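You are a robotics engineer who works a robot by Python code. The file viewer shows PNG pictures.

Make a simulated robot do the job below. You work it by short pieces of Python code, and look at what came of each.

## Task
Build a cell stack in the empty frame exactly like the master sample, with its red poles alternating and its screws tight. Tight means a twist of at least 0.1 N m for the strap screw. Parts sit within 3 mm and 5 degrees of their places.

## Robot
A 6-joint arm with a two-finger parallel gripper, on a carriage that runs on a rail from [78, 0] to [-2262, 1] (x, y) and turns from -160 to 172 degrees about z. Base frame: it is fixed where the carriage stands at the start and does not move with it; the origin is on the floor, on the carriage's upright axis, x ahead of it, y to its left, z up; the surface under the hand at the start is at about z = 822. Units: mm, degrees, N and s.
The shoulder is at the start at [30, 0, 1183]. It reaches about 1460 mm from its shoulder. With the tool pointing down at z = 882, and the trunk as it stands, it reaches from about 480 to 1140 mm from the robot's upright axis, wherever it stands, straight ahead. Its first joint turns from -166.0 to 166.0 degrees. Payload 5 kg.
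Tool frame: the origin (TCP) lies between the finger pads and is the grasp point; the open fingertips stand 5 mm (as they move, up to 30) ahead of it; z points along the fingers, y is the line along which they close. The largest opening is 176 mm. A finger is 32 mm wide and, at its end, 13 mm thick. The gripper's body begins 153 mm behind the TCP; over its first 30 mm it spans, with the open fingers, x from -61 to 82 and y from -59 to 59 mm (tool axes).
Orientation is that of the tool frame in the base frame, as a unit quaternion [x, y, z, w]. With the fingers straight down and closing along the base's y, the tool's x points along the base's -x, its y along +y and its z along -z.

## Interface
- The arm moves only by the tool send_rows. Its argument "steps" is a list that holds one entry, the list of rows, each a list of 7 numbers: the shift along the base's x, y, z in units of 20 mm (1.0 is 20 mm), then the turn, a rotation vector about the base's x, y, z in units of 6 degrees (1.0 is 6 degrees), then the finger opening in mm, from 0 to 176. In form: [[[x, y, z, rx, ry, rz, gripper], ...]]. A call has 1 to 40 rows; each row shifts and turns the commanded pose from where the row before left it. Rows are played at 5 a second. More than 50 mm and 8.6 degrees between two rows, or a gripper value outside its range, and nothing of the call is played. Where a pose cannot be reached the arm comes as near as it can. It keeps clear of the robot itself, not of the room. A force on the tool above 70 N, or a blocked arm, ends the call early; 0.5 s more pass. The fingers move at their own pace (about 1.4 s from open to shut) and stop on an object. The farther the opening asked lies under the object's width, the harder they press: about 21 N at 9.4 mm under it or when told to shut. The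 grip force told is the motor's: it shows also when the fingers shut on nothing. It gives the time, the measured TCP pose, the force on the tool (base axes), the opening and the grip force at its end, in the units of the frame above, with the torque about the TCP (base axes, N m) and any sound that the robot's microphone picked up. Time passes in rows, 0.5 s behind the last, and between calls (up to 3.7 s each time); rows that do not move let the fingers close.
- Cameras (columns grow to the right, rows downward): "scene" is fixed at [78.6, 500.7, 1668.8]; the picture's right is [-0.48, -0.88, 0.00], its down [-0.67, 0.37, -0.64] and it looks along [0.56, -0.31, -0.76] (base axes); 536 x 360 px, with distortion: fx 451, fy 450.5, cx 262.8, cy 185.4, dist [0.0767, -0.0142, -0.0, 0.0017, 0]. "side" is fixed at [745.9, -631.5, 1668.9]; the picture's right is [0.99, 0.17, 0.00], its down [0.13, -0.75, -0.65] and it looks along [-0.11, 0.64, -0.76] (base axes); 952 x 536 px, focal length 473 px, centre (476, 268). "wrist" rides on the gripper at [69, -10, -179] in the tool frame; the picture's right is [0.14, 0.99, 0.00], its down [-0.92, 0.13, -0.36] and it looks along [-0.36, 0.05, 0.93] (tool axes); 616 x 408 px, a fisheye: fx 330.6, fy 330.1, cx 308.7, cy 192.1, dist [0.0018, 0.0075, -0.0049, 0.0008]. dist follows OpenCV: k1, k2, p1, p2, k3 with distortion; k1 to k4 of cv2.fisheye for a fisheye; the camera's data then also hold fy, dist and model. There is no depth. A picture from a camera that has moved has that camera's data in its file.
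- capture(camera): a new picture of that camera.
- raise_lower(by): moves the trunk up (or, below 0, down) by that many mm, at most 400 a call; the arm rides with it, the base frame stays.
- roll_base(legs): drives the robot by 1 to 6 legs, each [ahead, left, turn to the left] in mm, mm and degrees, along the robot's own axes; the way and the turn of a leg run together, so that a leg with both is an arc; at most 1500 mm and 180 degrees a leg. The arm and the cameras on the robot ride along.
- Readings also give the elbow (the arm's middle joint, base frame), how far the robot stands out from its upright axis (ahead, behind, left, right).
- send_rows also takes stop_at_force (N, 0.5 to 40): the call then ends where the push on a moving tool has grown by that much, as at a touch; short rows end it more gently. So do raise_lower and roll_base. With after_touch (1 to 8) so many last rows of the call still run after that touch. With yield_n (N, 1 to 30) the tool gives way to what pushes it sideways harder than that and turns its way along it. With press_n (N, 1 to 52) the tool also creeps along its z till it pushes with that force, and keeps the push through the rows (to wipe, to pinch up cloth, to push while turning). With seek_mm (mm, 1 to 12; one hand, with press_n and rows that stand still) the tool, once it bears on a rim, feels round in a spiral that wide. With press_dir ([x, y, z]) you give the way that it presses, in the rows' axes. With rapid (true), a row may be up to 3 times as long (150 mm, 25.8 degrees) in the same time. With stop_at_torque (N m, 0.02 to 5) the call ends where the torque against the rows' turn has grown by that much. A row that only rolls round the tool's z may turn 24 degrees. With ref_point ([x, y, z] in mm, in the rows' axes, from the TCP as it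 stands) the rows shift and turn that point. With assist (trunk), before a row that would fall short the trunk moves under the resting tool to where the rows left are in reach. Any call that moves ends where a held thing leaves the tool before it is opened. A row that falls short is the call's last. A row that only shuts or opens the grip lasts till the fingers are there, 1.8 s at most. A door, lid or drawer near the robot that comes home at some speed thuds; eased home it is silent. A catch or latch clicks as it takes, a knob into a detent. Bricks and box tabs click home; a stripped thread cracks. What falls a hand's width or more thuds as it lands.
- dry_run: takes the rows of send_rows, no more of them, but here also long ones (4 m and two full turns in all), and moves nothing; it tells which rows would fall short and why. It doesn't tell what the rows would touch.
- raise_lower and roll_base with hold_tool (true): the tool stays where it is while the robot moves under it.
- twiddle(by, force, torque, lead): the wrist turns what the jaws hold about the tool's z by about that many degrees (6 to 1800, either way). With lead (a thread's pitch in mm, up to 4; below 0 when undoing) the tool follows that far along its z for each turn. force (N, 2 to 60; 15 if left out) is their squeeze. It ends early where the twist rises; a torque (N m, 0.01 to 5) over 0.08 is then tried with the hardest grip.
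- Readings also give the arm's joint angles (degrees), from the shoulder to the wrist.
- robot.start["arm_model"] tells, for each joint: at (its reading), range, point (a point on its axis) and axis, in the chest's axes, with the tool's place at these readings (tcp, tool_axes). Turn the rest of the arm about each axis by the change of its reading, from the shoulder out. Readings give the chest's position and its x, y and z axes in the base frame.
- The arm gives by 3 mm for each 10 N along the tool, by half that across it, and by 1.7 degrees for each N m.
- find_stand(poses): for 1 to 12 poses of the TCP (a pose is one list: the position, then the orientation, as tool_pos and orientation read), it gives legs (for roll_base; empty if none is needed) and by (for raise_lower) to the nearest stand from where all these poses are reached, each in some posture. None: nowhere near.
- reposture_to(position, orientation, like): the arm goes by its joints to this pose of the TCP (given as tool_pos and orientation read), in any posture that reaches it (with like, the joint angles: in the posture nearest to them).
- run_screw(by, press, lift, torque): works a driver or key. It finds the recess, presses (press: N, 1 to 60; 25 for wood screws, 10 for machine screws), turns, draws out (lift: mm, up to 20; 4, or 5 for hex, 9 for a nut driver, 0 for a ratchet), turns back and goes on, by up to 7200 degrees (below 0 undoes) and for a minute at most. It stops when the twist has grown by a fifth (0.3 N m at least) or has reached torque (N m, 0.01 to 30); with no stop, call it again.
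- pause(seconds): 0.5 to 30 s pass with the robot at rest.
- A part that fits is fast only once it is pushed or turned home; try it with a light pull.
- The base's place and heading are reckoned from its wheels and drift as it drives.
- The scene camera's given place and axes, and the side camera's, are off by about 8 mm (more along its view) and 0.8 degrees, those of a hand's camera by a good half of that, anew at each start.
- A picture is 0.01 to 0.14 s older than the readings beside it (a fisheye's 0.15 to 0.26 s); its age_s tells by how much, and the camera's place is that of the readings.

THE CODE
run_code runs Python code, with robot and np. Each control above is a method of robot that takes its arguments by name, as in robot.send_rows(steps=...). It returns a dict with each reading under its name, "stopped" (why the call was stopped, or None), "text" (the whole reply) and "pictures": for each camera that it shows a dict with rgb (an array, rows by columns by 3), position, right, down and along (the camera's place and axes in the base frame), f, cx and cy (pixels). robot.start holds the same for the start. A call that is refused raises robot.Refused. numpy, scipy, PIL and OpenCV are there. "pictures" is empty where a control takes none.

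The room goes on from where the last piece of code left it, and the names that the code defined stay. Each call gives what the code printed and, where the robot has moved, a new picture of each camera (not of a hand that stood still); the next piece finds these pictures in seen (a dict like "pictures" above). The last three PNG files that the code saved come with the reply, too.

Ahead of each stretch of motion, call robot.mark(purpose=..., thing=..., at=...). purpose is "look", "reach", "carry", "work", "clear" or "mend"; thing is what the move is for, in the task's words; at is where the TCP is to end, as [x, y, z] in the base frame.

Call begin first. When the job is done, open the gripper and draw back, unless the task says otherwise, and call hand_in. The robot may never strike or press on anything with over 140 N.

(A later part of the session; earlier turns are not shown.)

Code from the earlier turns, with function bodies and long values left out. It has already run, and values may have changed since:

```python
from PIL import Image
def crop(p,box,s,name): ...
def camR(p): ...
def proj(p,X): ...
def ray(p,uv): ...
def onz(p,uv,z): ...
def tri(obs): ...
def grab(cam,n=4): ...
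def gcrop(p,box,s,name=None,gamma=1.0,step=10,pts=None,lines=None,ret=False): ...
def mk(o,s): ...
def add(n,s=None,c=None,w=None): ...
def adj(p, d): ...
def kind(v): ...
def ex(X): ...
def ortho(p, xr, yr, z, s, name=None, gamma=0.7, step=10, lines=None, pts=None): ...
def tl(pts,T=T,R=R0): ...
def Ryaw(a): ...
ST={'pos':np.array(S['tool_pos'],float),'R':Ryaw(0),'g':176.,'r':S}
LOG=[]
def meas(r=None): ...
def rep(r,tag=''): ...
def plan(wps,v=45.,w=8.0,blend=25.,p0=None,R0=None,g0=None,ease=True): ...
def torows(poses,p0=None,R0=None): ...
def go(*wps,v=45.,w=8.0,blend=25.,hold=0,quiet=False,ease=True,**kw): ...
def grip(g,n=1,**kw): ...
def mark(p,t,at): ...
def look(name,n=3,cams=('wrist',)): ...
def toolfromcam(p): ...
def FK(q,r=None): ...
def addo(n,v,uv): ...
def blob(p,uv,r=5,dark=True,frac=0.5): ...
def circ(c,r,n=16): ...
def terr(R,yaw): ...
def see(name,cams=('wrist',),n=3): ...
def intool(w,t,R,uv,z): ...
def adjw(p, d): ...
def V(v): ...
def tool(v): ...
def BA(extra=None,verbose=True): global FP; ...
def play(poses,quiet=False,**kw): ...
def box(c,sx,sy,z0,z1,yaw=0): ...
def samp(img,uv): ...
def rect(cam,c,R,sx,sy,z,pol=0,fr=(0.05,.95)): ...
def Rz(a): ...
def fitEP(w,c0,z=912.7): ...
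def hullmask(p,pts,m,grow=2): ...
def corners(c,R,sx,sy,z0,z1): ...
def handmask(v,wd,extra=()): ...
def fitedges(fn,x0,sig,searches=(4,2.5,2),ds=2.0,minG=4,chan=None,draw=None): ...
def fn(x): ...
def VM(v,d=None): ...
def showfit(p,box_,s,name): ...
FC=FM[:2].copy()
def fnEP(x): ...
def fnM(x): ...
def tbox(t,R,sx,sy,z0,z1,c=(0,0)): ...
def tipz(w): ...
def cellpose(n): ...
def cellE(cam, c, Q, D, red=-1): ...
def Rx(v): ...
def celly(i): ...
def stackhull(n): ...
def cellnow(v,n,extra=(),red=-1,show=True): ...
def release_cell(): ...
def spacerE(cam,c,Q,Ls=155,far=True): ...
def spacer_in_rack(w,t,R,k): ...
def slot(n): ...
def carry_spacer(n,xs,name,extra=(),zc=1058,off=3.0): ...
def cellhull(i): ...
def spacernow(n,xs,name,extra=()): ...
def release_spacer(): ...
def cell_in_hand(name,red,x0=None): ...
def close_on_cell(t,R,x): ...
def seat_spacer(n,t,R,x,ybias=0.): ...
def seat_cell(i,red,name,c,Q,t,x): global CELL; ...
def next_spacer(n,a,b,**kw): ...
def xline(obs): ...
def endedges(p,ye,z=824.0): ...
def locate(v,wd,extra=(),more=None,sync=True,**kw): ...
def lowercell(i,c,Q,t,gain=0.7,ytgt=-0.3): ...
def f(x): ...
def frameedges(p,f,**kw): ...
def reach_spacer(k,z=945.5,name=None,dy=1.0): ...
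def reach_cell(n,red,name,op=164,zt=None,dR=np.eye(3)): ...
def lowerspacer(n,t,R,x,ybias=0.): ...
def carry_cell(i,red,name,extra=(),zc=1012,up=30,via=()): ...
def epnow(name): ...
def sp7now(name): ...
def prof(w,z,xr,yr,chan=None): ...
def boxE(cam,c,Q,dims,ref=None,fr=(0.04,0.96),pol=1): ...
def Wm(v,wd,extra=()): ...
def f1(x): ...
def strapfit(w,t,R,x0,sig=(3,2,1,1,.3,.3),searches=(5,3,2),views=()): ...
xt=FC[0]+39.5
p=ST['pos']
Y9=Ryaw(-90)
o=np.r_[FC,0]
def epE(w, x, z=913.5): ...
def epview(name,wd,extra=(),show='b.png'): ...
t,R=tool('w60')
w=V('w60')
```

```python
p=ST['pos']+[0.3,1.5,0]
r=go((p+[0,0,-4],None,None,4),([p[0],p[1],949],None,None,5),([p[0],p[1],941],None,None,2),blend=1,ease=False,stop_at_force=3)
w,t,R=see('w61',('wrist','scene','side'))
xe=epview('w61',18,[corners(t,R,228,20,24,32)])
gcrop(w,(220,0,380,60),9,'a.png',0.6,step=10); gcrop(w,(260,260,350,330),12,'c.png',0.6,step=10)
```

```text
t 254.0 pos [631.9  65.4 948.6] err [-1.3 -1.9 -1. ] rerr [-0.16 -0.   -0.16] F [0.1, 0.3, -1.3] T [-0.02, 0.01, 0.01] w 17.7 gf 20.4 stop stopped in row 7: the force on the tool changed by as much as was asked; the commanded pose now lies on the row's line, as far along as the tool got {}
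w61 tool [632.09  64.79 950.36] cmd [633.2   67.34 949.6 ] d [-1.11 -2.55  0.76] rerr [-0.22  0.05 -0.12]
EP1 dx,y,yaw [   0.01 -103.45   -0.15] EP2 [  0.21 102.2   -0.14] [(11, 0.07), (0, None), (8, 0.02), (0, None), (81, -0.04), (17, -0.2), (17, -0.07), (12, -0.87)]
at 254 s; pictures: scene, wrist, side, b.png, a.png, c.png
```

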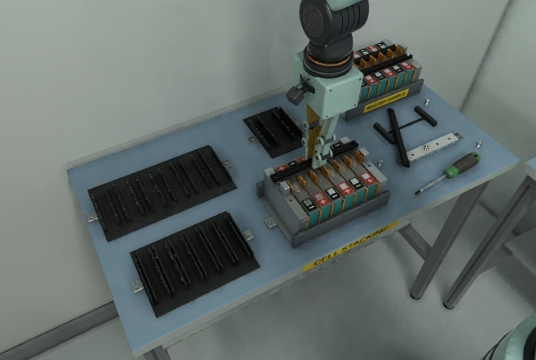

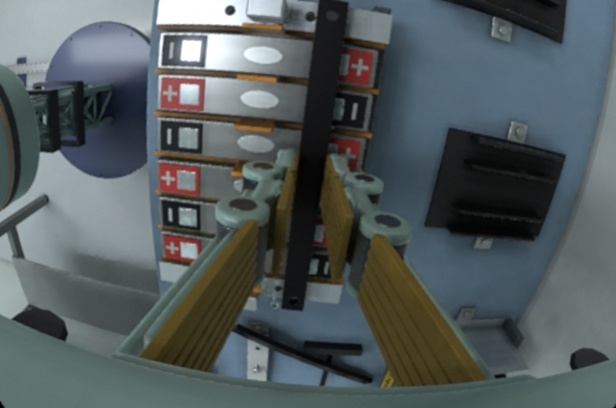

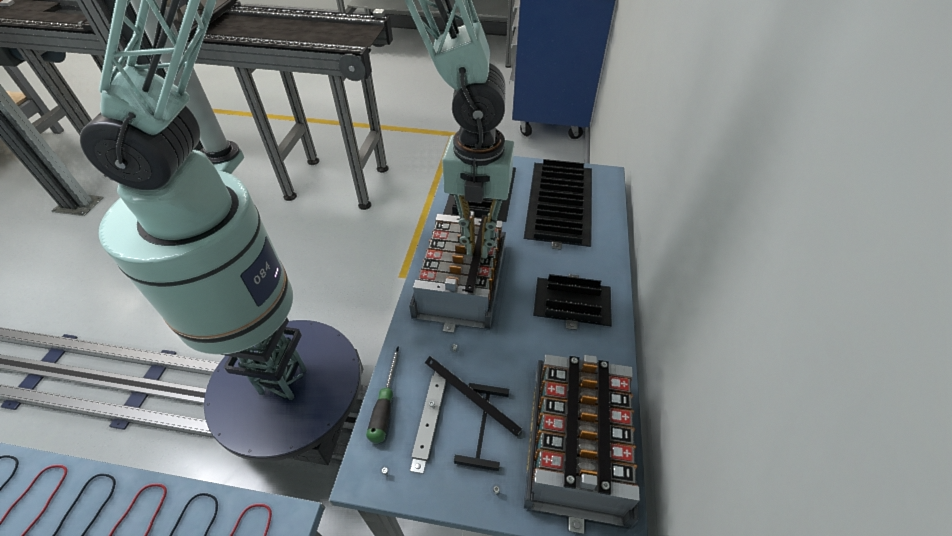

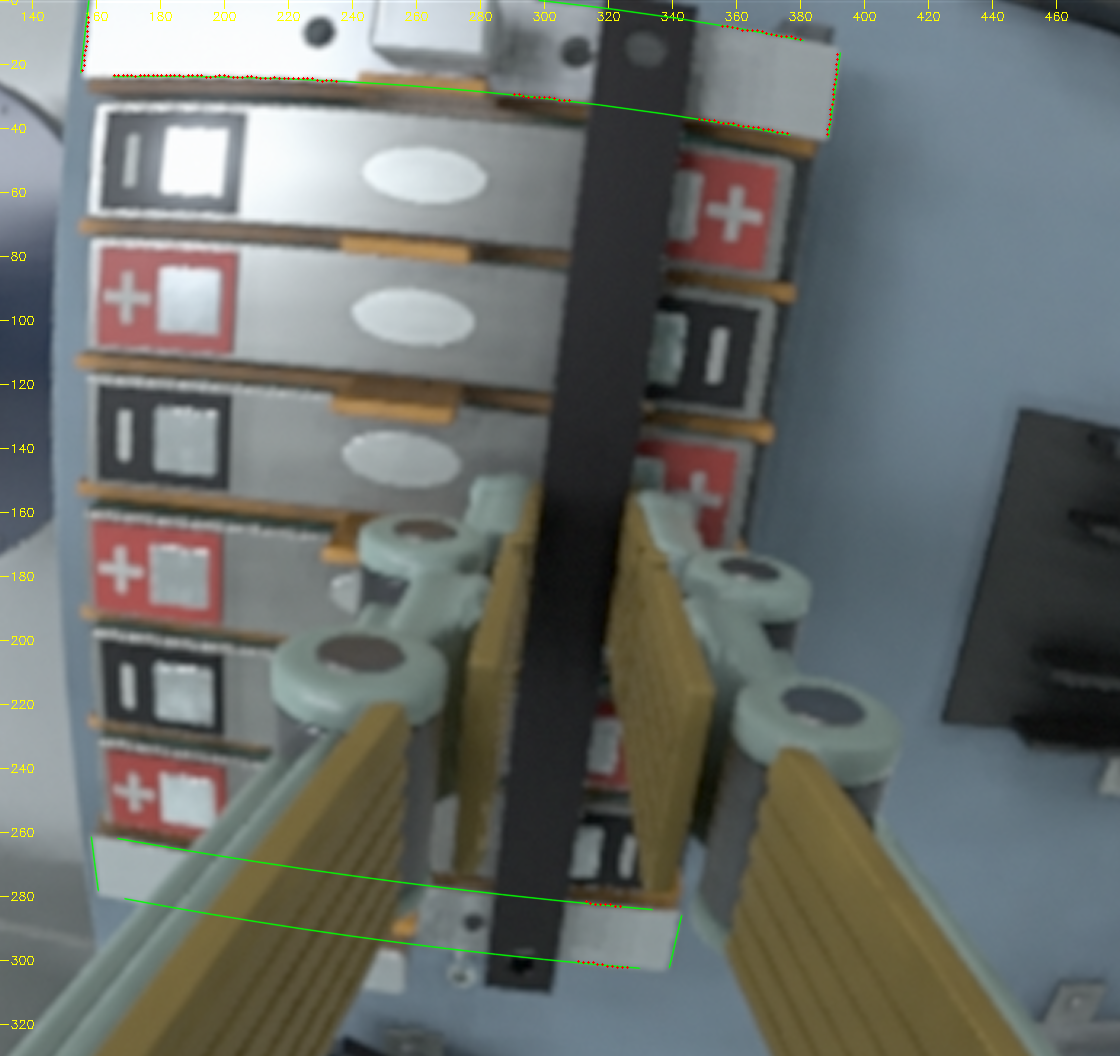

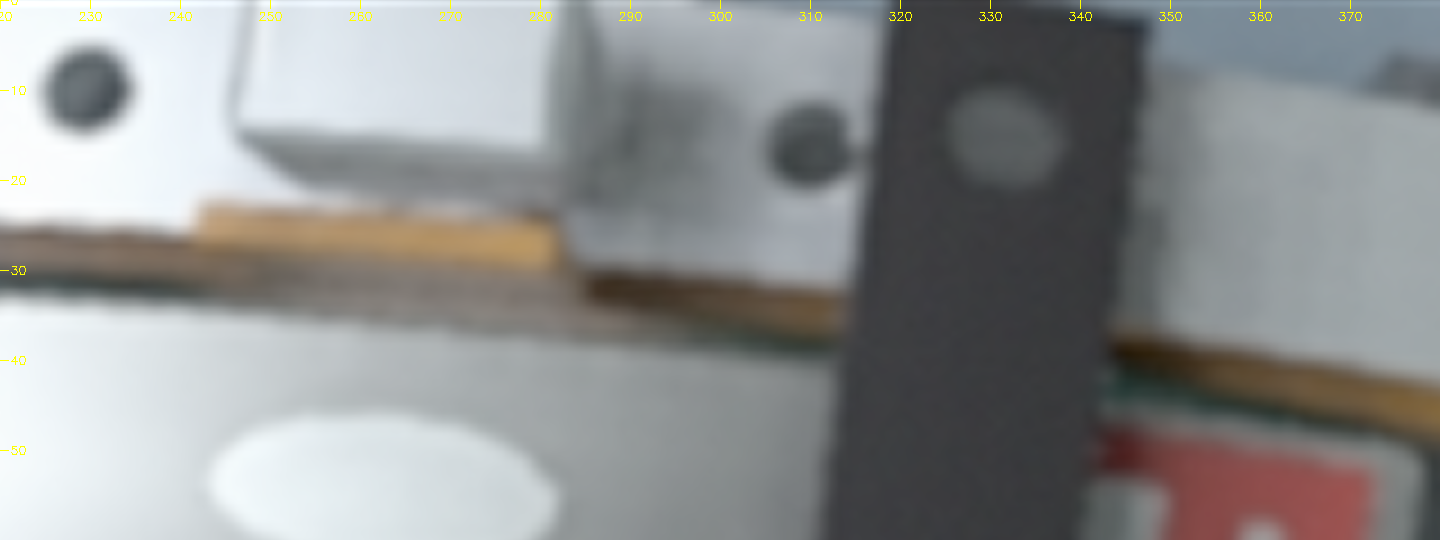

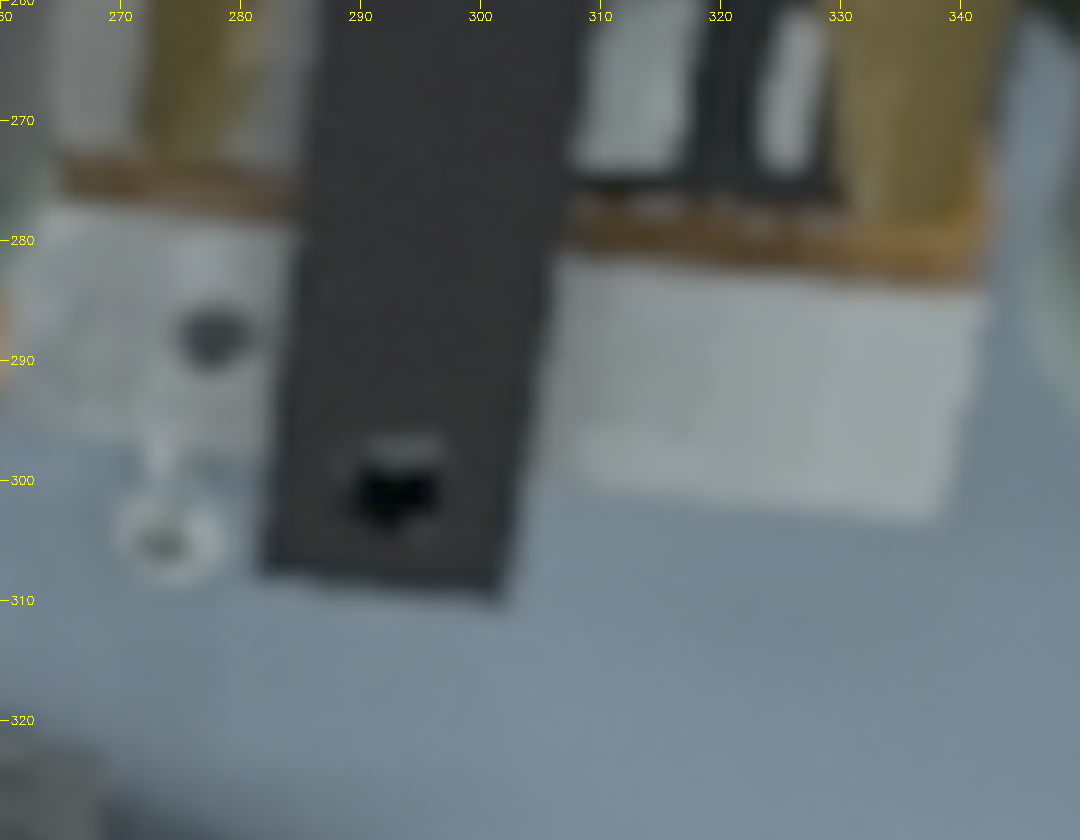

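```python
print(LOG[-1])
a=gcrop(V('side61'),(440,210,510,305),10,None,0.6,ret=True,step=10); b=gcrop(V('scene61'),(265,120,375,205),11,None,0.6,ret=True,step=10)
Image.fromarray(a).save('a.png'); Image.fromarray(b).save('b.png')
w59=V('w59'); gcrop(w59,(0,100,110,220),9,'c.png',0.5,step=10)
```

```text
clock: 254.0
tool_pos: [631.9, 65.4, 948.6]
orientation: [0.708, 0.706, -0.001, 0.001]
force: [0.1, 0.3, -1.3]
torque: [-0.02, 0.01, 0.01]
width: 17.7
gripper_force: 20.4
joint angles: [-6.3, 32.9, 0.0, 125.5, -0.5, 21.6, 96.8]
elbow: [419.2, 43.8, 1703.3]
joints allow a turn about the tool's z of: [70.0, -270.0]
trunk travel left (down, up): [-150.0, 200.0]
robot x, y, heading: [-1.3, 0.7, -0.1]
stands out: [692.0, 2492.0, 346.0, 247.0]
chest position: [-0.2, -0.9, 1183.4]
chest axes: [[1.0, 0.0, 0.0], [0.0, 1.0, 0.0], [0.0, 0.0, 1.0]]
stopped in row 7: the force on the tool changed by as much as was asked; the commanded pose now lies on the row's line, as far along as the tool got
at 254 s; pictures: a.png, b.png, c.png
```

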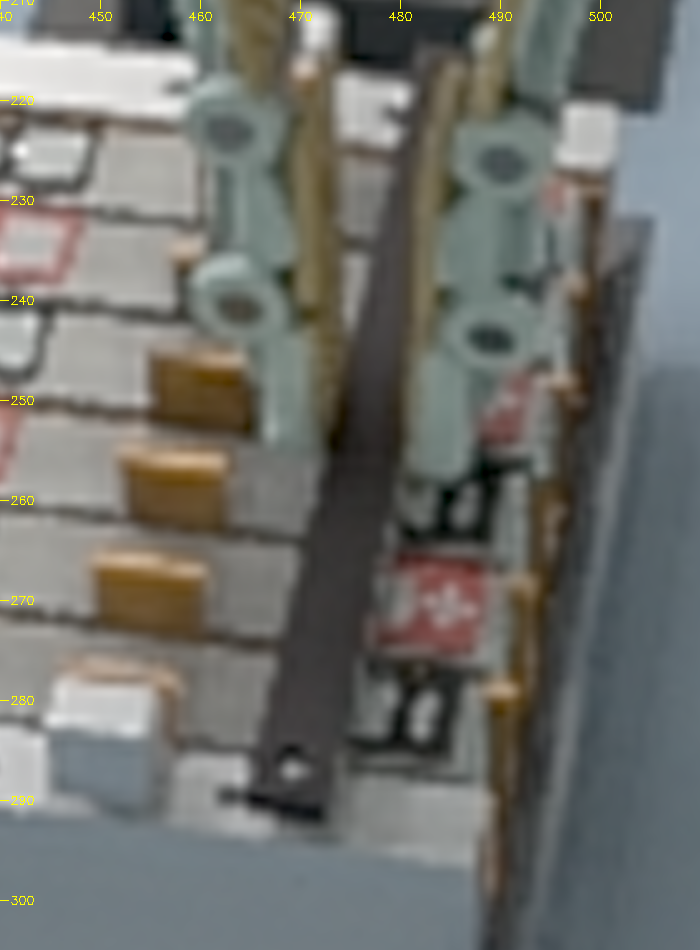

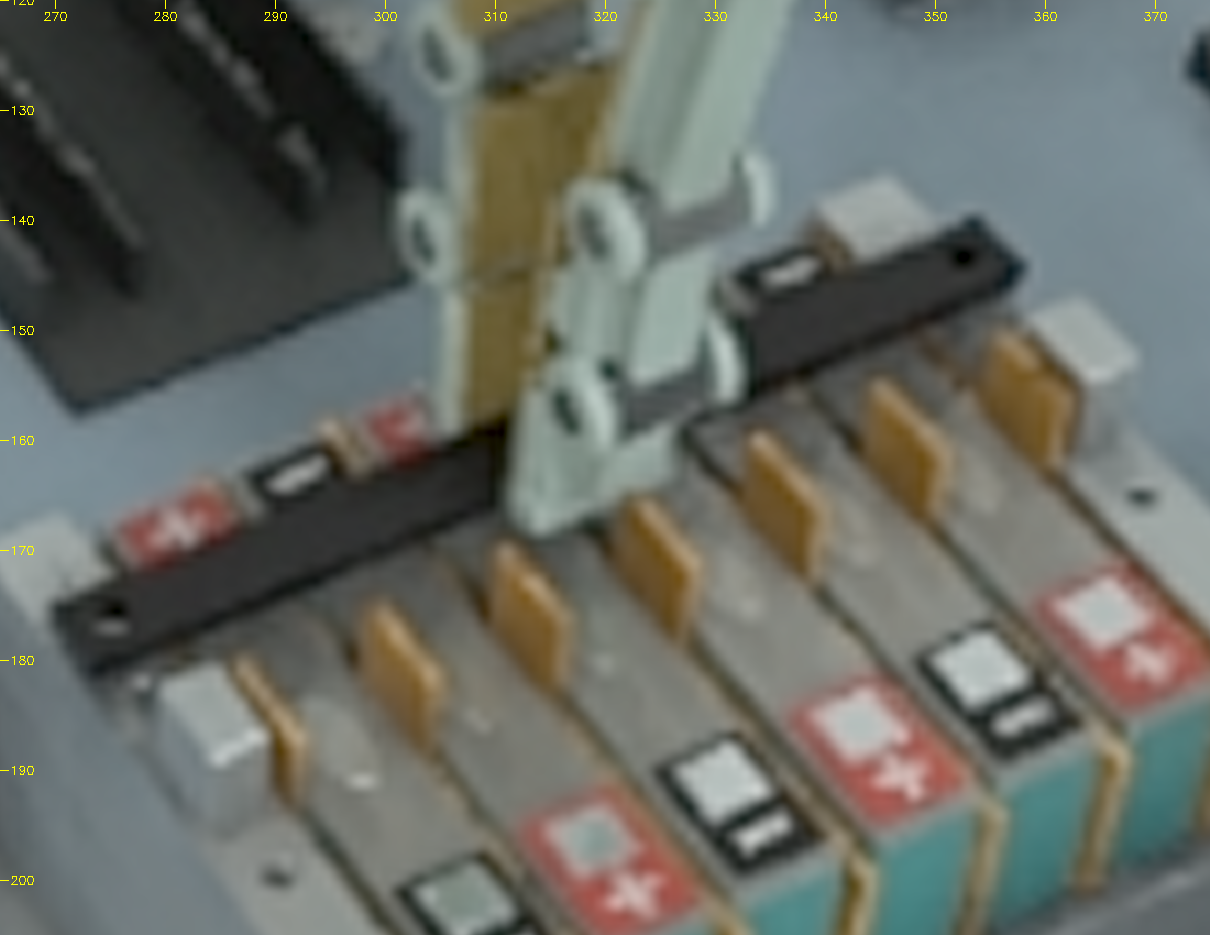

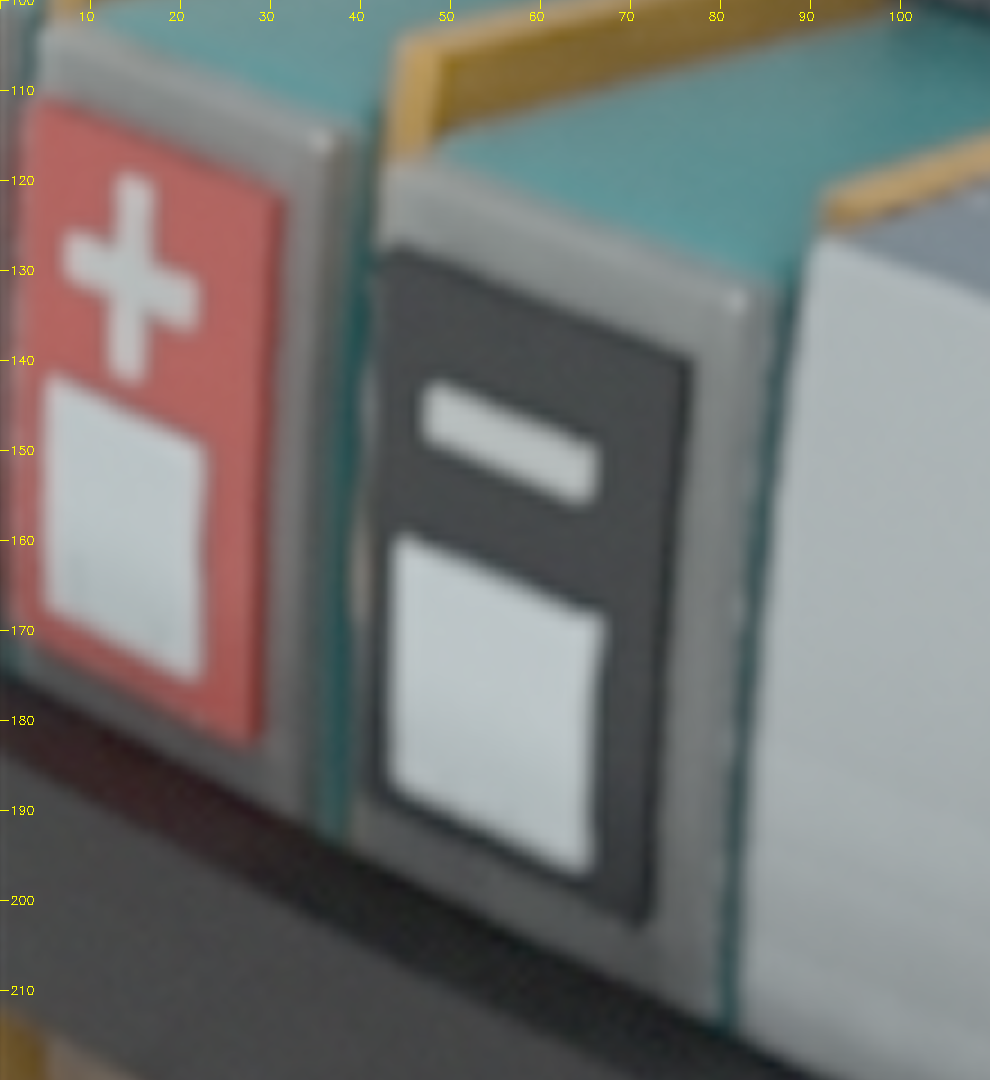

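```python
for ze in (35.5,36.5):
    a=intool(w,t,R,blob(w,(310,16.2),4),ze); b=intool(w,t,R,blob(w,(277.7,288.3),3),ze); a2=intool(w,t,R,blob(w,(229.7,9.8),4),ze)
    print('EP holes',ze,a.round(2),b.round(2),a2.round(2),'spacing',(a[0]-b[0]).round(2),np.linalg.norm(a-a2).round(2))
for zt in (24,25):
    a=intool(w,t,R,(331.6,15.2),zt); b=intool(w,t,R,(293,300.2),zt); e1=intool(w,t,R,(292,309.3),zt); e0=intool(w,t,R,(340,1.2),zt)
    print('strap',zt,a.round(2),b.round(2),e0.round(2),e1.round(2))
```

```text
EP holes 35.5 [102.03 -12.79  35.5 ] [-101.6   -12.91   35.5 ] [102.31 -63.22  35.5 ] spacing 203.63 50.43
EP holes 36.5 [102.18 -12.81  36.5 ] [-102.4   -12.93   36.5 ] [102.47 -63.48  36.5 ] spacing 204.58 50.67
strap 24 [103.38   0.05  24.  ] [-103.01    0.01   24.  ] [112.95   3.87  24.  ] [-112.91    0.19   24.  ]
strap 25 [103.55   0.1   25.  ] [-103.86    0.06   25.  ] [113.17   3.93  25.  ] [-113.81    0.23   25.  ]
at 254 s; pictures: none, as the robot has not moved
```

```python
p=ST['pos']+[0,-2.3,0]
play([(p,ST['R'],0)]*3)
w,t,R=see('w62')
def holecmp(w,t,R,uvs,ze=38):
    for uv in uvs:
        q=blob(w,uv,4 if uv[1]<100 else 3); print('EP hole',np.round(q,1),intool(w,t,R,q,ze).round(2))
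holecmp(w,t,R,[(310,15),(277.7,287.5),(229.7,9)])
```

```text
t 254.8 pos [632.9  63.7 950.5] err [-0.3 -1.3  0.9] rerr [-0.16 -0.   -0.16] F [-0.2, -0.8, -1.3] T [0.0, 0.0, -0.03] w 17.7 gf 20.4 stop None {}
w62 tool [633.3   62.22 951.38] cmd [633.2   65.04 949.6 ] d [ 0.09 -2.82  1.78] rerr [-0.25  0.11 -0.05]
EP hole [308.8  13.7] [104.77 -13.72  38.  ]
EP hole [278.  285.9] [-101.17  -13.16   38.  ]
EP hole [230.9   7.3] [104.88 -64.23  38.  ]
at 255 s; pictures: scene, wrist, side
```

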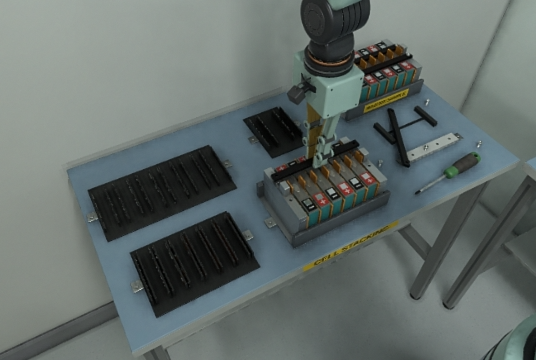

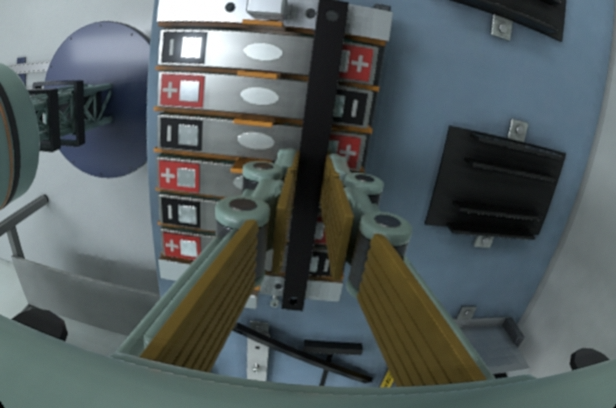

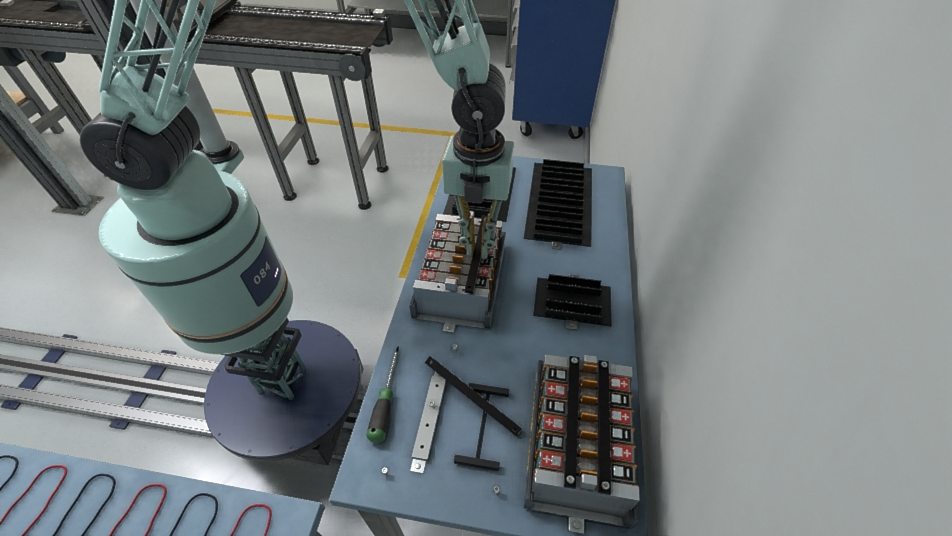

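```python
p=ST['pos']+[-0.5,1.5,0]
r=play([(p,ST['R'],0),(p+[0,0,-1.2],ST['R'],0),(p+[0,0,-2.4],ST['R'],0),(p+[0,0,-3.6],ST['R'],0),(p+[0,0,-4.8],ST['R'],0)],stop_at_force=3)
w,t,R=see('w63')
holecmp(w,t,R,[(310,15),(277.7,287.5),(229.7,9)],ze=t[2]-912.3)
```

```text
t 256.1 pos [632.5  65.7 948.6] err [-0.4 -0.1 -1. ] rerr [-0.16 -0.   -0.16] F [1.2, -0.3, -0.5] T [0.02, -0.01, -0.04] w 17.7 gf 20.9 stop stopped in row 4: the force on the tool changed by as much as was asked; the commanded pose now lies on the row's line, as far along as the tool got {}
w63 tool [631.32  63.75 950.59] cmd [632.93  65.84 949.6 ] d [-1.61 -2.09  0.99] rerr [-0.17  0.12 -0.09]
EP hole [310.2  15.6] [103.64 -12.71  38.29]
EP hole [279.2 288.2] [-103.69  -11.99   38.29]
EP hole [231.7   9. ] [103.84 -63.65  38.29]
at 256 s; pictures: scene, wrist, side
```

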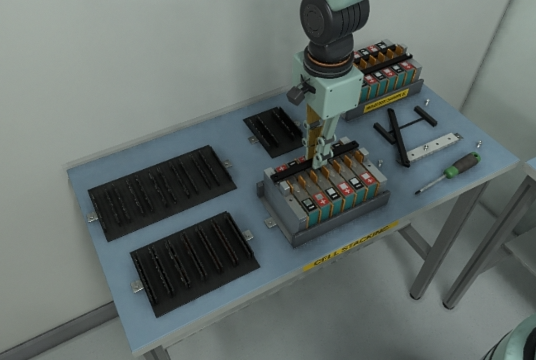

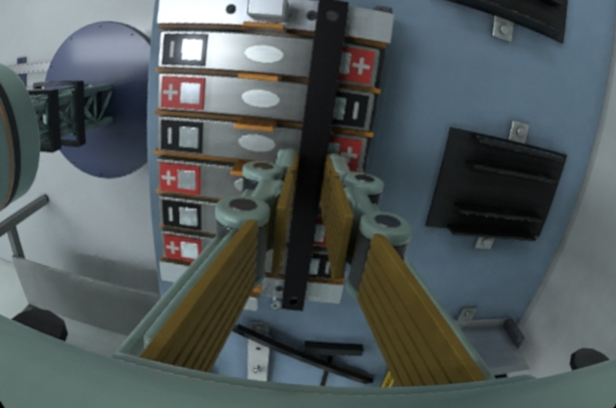

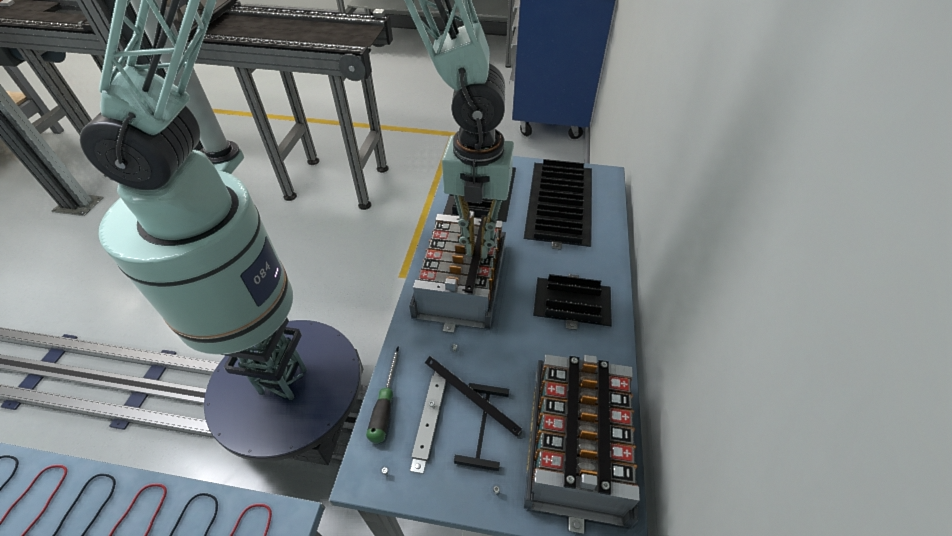

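```python
mark('clear','strap',ST['pos']+[0,0,40]); grip(21.5,2)
w,t,R=see('w64',('wrist','scene','side'))
SD=np.array([226.5,18,7.0])
A=np.array([577.1,-173.0,843.0]);B=np.array([757.7,-275.3,829.9]); u=(B-A)/np.linalg.norm(B-A)
yaw2=np.degrees(np.arctan2(u[1],u[0])); pit2=-np.degrees(np.arcsin(u[2])); c2=(A+B)/2-[0,0,3.5]
pose2=lambda x:(x[:3],Rz(x[3])@Rx([0,x[4],0])@Rx([x[5],0,0])); x20=np.r_[c2,yaw2,pit2,0]; ref=pose2(x20)
cams=[V('side64'),V('scene64'),Wm('w1',30),Wm('w4',12),Wm('w7',14),Wm('w56',3),Wm('w61',18)]
x2,info=fitedges(lambda x:sum([boxE(cm,*pose2(x),SD,ref) for cm in cams],[]),x20,[2,2,2,1,1,3],searches=(3,2,2)); print(x20.round(2),x2.round(2)); print(info)
ims=[]
for cm,bx,s in ((cams[0],(415,345,535,445),6),(cams[3],(240,120,460,340),3),(cams[4],(100,80,220,250),4)):
    showfit(cm,bx,s,'t.png'); im=np.array(Image.open('t.png')); ims.append(np.pad(im,((0,700-im.shape[0]),(0,0),(0,0))))
Image.fromarray(np.hstack(ims)).save('a.png')
gcrop(w,(220,0,380,330),3.5,'b.png',0.6,step=20)
```

```text
t 256.9 pos [632.9  65.7 948.9] err [-0.  -0.1 -0.7] rerr [-0.16 -0.   -0.16] F [2.1, 0.2, 1.9] T [0.0, -0.01, 0.02] w 20.7 gf 0.2 stop None {}
w64 tool [631.83  63.75 950.89] cmd [632.93  65.84 949.6 ] d [-1.11 -2.09  1.29] rerr [-0.17  0.12 -0.09]
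[ 667.4  -224.15  832.95  -29.53    3.61    0.  ] [ 667.58 -223.51  834.32  -29.64    3.88   26.92]
[(51, 0.12), (51, 0.03), (4, -0.09), (4, -0.94), (2, -0.16), (2, 0.88), (26, -0.07), (23, -0.14), (2, -0.03), (2, 0.09), (2, -0.25), (2, 0.21), (73, -0.25), (62, -0.09), (6, -0.15), (5, 0.04), (2, -0.35), (2, 0.15), (29, -0.09), (54, 0.01), (11, -0.1), (0, None), (2, -0.42), (0, None), (67, -0.09), (67, 0.31), (5, 0.14), (5, 0.16), (2, -0.4), (2, 0.36), (53, 0.85), (45, 0.92), (3, 0.99), (3, 0.92), (2, -0.59), (2, 0.18), (30, 0.01), (28, -0.24), (0, None), (0, None), (0, None), (0, None)]
at 257 s; pictures: scene, wrist, side, t.png, a.png, b.png
```

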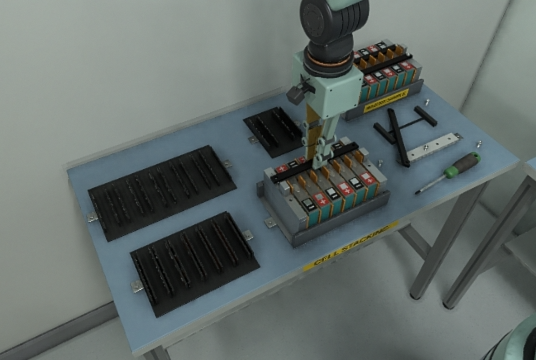

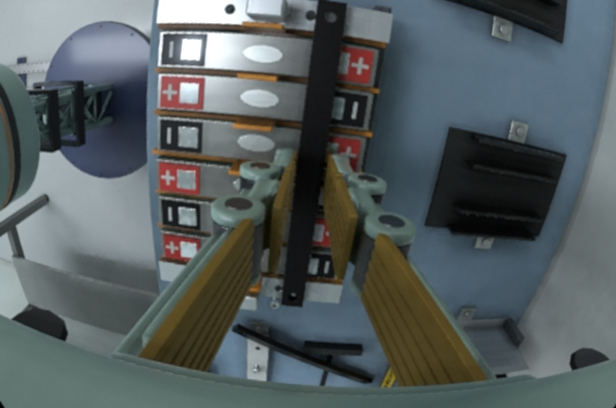

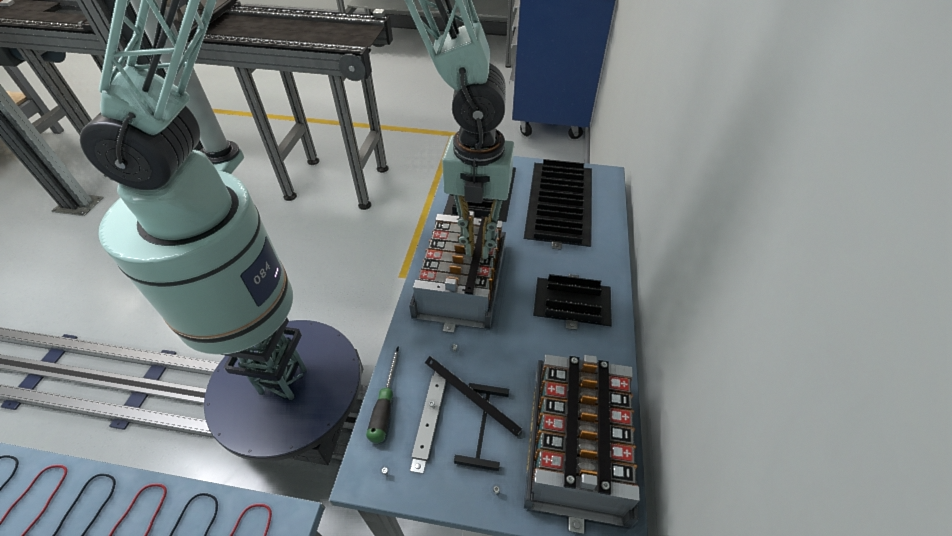

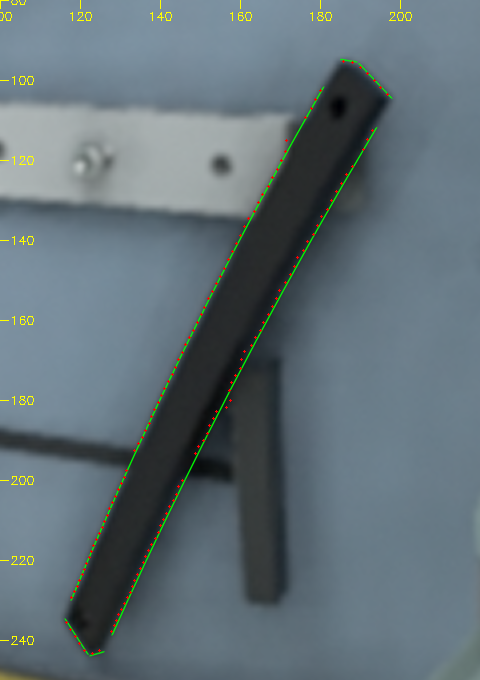

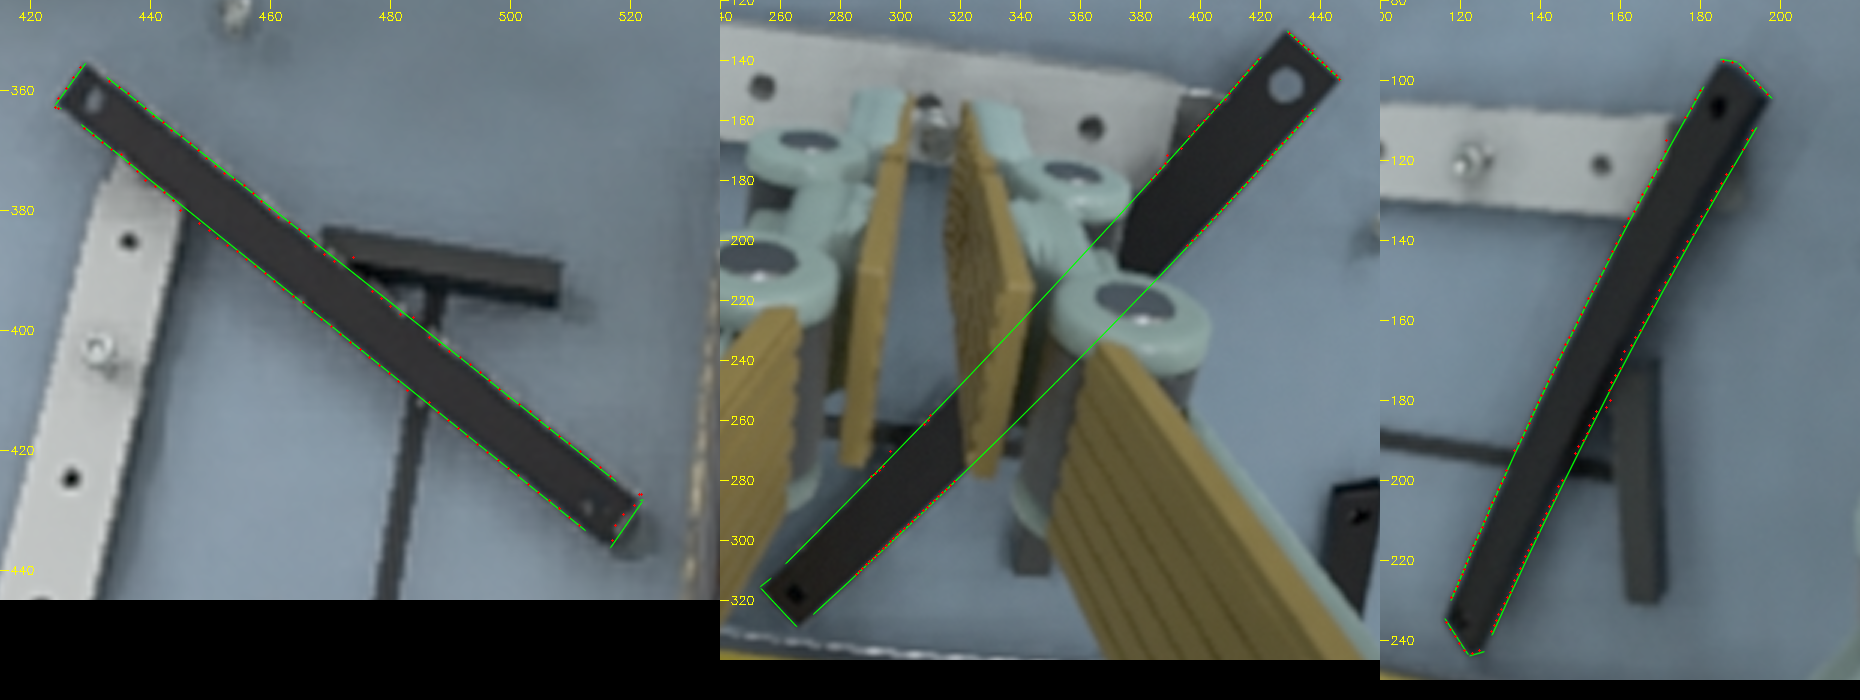

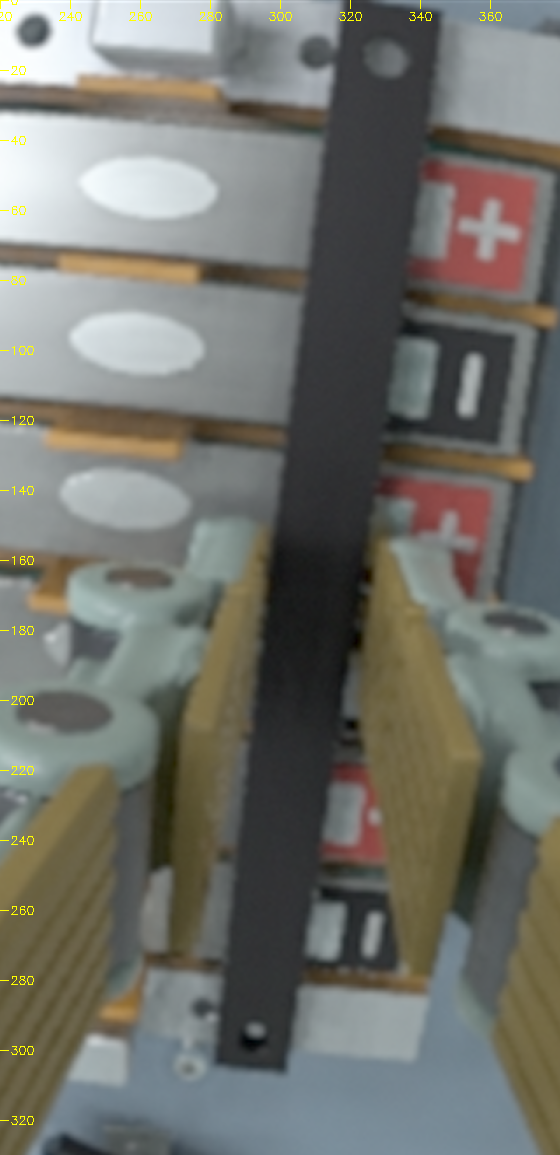

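```python
w7=V('w7'); w1=V('w1'); sd=V('side64'); sc=V('scene64')
# bar 1 of the rest
b0=np.array([700,-205,827.]);
print(onz(sd,(469.5,384.5),835),onz(sd,(508,390.5),835),onz(sd,(455,457),835),onz(sd,(498,464),835))
pose=lambda x:(x[:3],Rz(x[3]))
A_=onz(sd,(469.5,384.5),835);B_=onz(sd,(508,390.5),835); c=(A_+B_)/2; c[2]=827.5
x0=np.r_[c,0,80,12,15]; ref=pose(x0)
cams=[sd,sc,Wm('w1',30),Wm('w7',14),Wm('w61',18)]
xb,info=fitedges(lambda x:sum([boxE(cm,*pose(x),x[4:7],ref) for cm in cams],[]),x0,[3,3,2,2,4,3,3],searches=(3,2,2)); print(xb.round(2))
ims=[]
for cm,bx,s in ((cams[0],(450,370,530,420),8),(cams[1],(365,105,425,160),9),(cams[3],(140,150,200,250),6)):
    showfit(cm,bx,s,'t.png'); im=np.array(Image.open('t.png')); ims.append(np.pad(im,((0,600-im.shape[0]),(0,0),(0,0))))
Image.fromarray(np.hstack(ims)).save('a.png')
c2,Q2=pose2(x2)
for k in corners(np.r_[xb[:2],0],Rz(xb[3]),xb[4],xb[5],xb[2]+xb[6]/2,xb[2]+xb[6]/2)[::2]: print(k.round(1),(Q2.T@(k-c2)).round(1))
print(np.array(corners(c2,Q2,226.5,18,-3.5,3.5)).round(1))
print('holder corner',(Q2.T@(np.array([613,-195,831])-c2)).round(1),'screw s1',(Q2.T@(np.array([598,-254.8,838])-c2)).round(1))
```

```text
[ 661.26167217 -204.64982173  835.        ] [ 736.10041646 -204.83599108  835.        ] [ 660.46912203 -344.65677104  835.        ] [ 735.78289919 -344.06130603  835.        ]
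[ 697.99 -205.08  826.8    -0.1    78.79   10.55   13.41]
[ 658.6 -210.3  833.5] [-14.3   5.5  -4.8]
[ 658.6 -199.7  833.5] [-19.5  13.5  -9.3]
[ 737.4 -210.4  833.5] [ 54.1  42.2 -18.2]
[ 737.4 -199.9  833.5] [ 48.9  50.2 -22.7]
[[ 565.8 -173.   834.8]
 [ 564.6 -175.9  841. ]
 [ 574.2 -159.3  842.9]
 [ 573.  -162.3  849.2]
 [ 762.2 -284.7  819.5]
 [ 761.  -287.7  825.7]
 [ 770.6 -271.1  827.6]
 [ 769.4 -274.   833.8]]
holder corner [-61.2  -5.4  -5.7] screw s1 [-45.1 -54.6  28.5]
at 257 s; pictures: t.png, a.png
```

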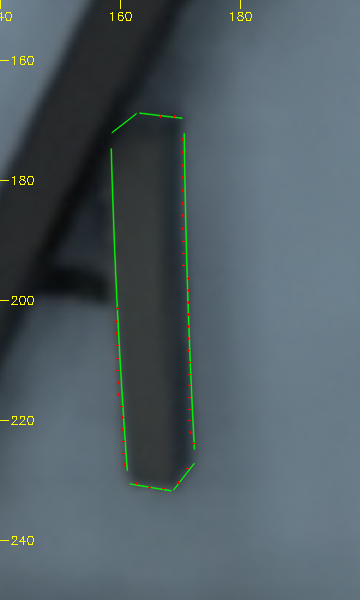

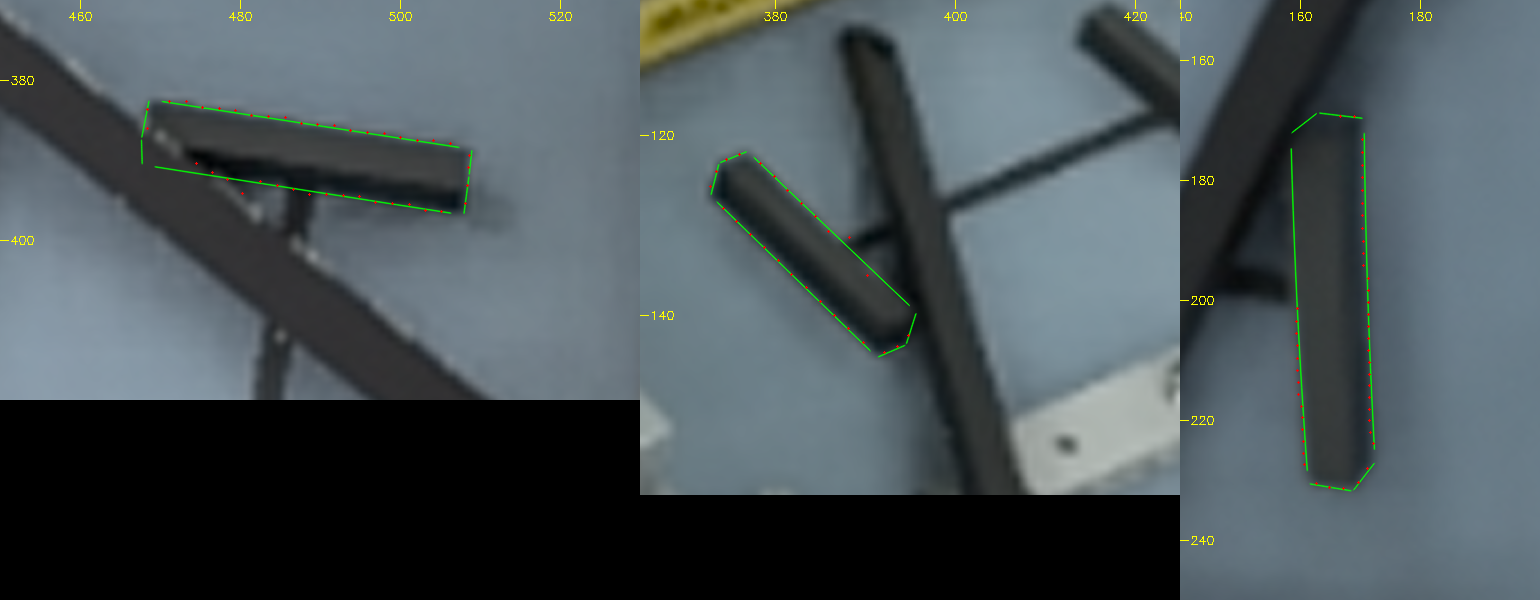

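```python
R2=Rz(x2[3])@Rx([0,x2[4],0])@Rx([23,0,0])@Ryaw(0)
g=c2+R2@[0,0,1.0-tipz(26)]; print(g, R2[:,2].round(2))
low=min((g+R2@[a,b,tipz(26)])[2] for a in(-16.3,16.3) for b in (-26,26)); print('lowest',low)
p=ST['pos']; mark('reach','strap',g)
ST['pos']=ST['pos']+[-0.5,-1.2,0.6]; p=ST['pos']
wps=[(p+[2.5,0,8],None,21.5,6),(p+[3,0,30],None,21.5,18),([p[0]+5,-70,982],Rx([8,-3,0])@Ryaw(-62),26),(g-60*R2[:,2],R2,26),(g-12*R2[:,2],None,26,20),(g,None,26,6)]
ps=plan(wps,45,8,20); d=robot.dry_run(steps=[torows(ps)]); print(d['text'][-300:])
go(*wps,v=45,blend=20,hold=3)
w,t,R=see('w65'); w['mask']=handmask('w65',26)
x,c,Q=strapfit(w,t,R,np.r_[R.T@(c2-t),0,0,0],sig=(3,2,1.5,1,.1,.5))
showfit(w,(240,0,380,330),3.5,'a.png'); print(ST['r']['joint angles'])
```

```text
[ 663.65331989 -233.97261145  860.26059193] [ 0.14  0.37 -0.92]
lowest 822.1640425866974
every row is in reach
 t 261.1 pos [ 662. -235.  861.] err [-1.7 -1.   0.7] rerr [0.01 0.1  0.02] F [-0.4, -0.9, 1.7] T [0.02, 0.02, -0.03] w 26.5 gf 0.1 stop None {}
w65 tool [ 662.43 -235.04  860.25] cmd [ 663.65 -233.97  860.26] d [-1.23 -1.07 -0.01] rerr [-0.09  0.17 -0.11]
strap in tool [-6.56  1.13 35.45 -0.27 -0.04  0.44] [(166, -0.07), (151, 0.06), (0, None), (13, 0.0), (2, 0.2), (3, 0.24)]
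centre [ 673.51 -224.33  827.64] yaw -29.34
[31.4, 46.2, 0.0, 116.0, 47.7, 31.6, -44.9]
at 261 s; pictures: scene, wrist, side, a.png
```

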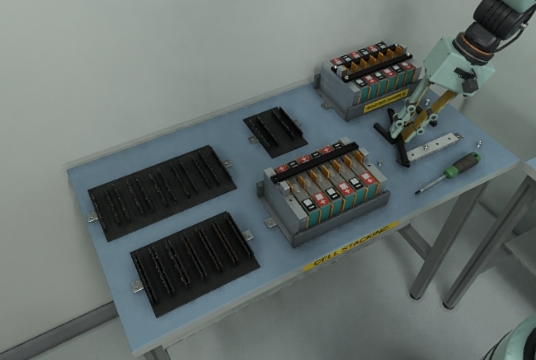

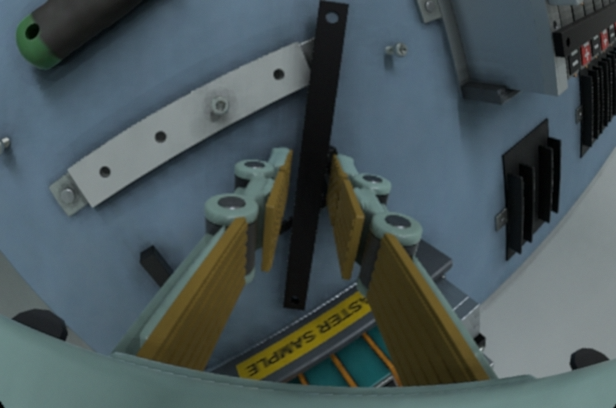

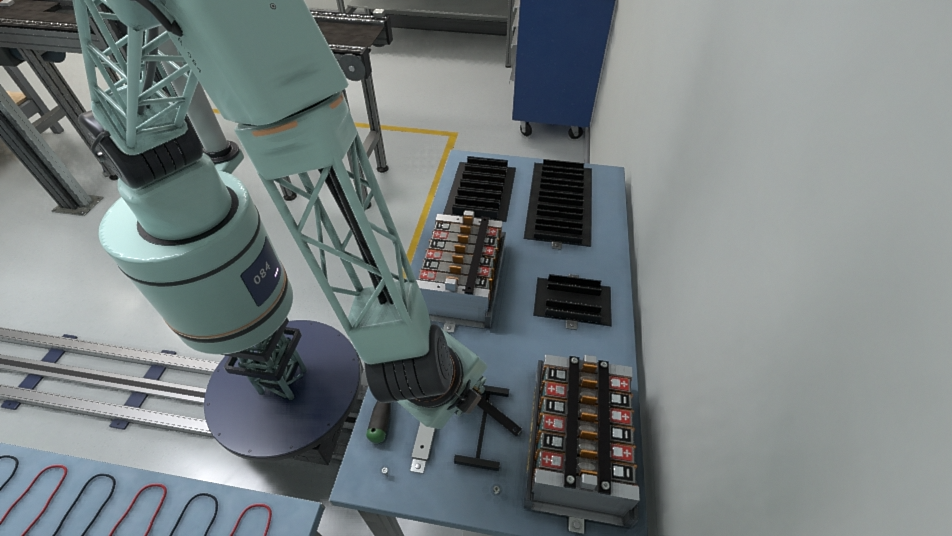

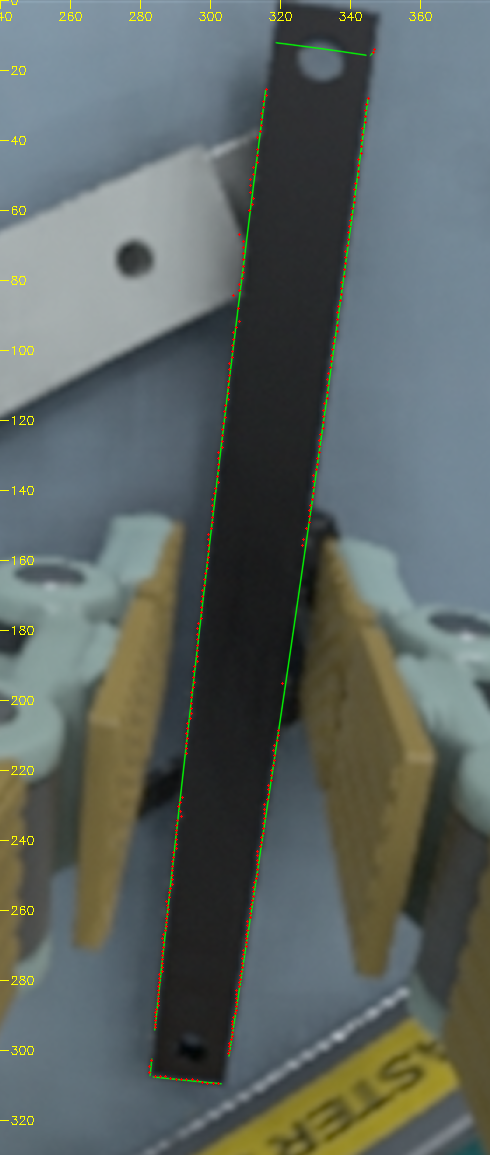

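```python
grip(0,3)
xt=FC[0]-44.0
mark('carry','strap',[xt,FC[1],945]); p=ST['pos']; Y9=Ryaw(-90)
go((p-25*R2[:,2],None,None,12),([p[0]-15,p[1]+5,975],Rx([10,-3,0])@Ryaw(-36),None,32),([xt+25,-55,992],Ryaw(-72)),([xt,FC[1]-8,985],Y9),([xt,FC[1]+1.3,968],Y9,None,12),v=45,w=8,blend=20,hold=3)
w,t,R=see('w66',('wrist','scene','side'))
gcrop(w,(200,0,520,340),3.6,'a.png',0.6,step=20)
```

```text
t 262.5 pos [ 662.  -235.1  861. ] err [-1.7 -1.1  0.7] rerr [-0.12  0.04 -0.11] F [0.4, 0.6, 0.6] T [-0.01, 0.02, 0.02] w 18.0 gf 20.8 stop None {}
 t 266.2 pos [548.5  65.8 966.7] err [-0.9 -0.8 -1.3] rerr [ 0.41  0.08 -0.32] F [-0.3, -0.2, -1.1] T [-0.03, 0.01, -0.01] w 18.0 gf 20.2 stop None {}
w66 tool [548.91  65.49 969.43] cmd [549.4   66.64 968.  ] d [-0.49 -1.15  1.43] rerr [ 0.35  0.24 -0.12]
at 266 s; pictures: scene, wrist, side, a.png
```

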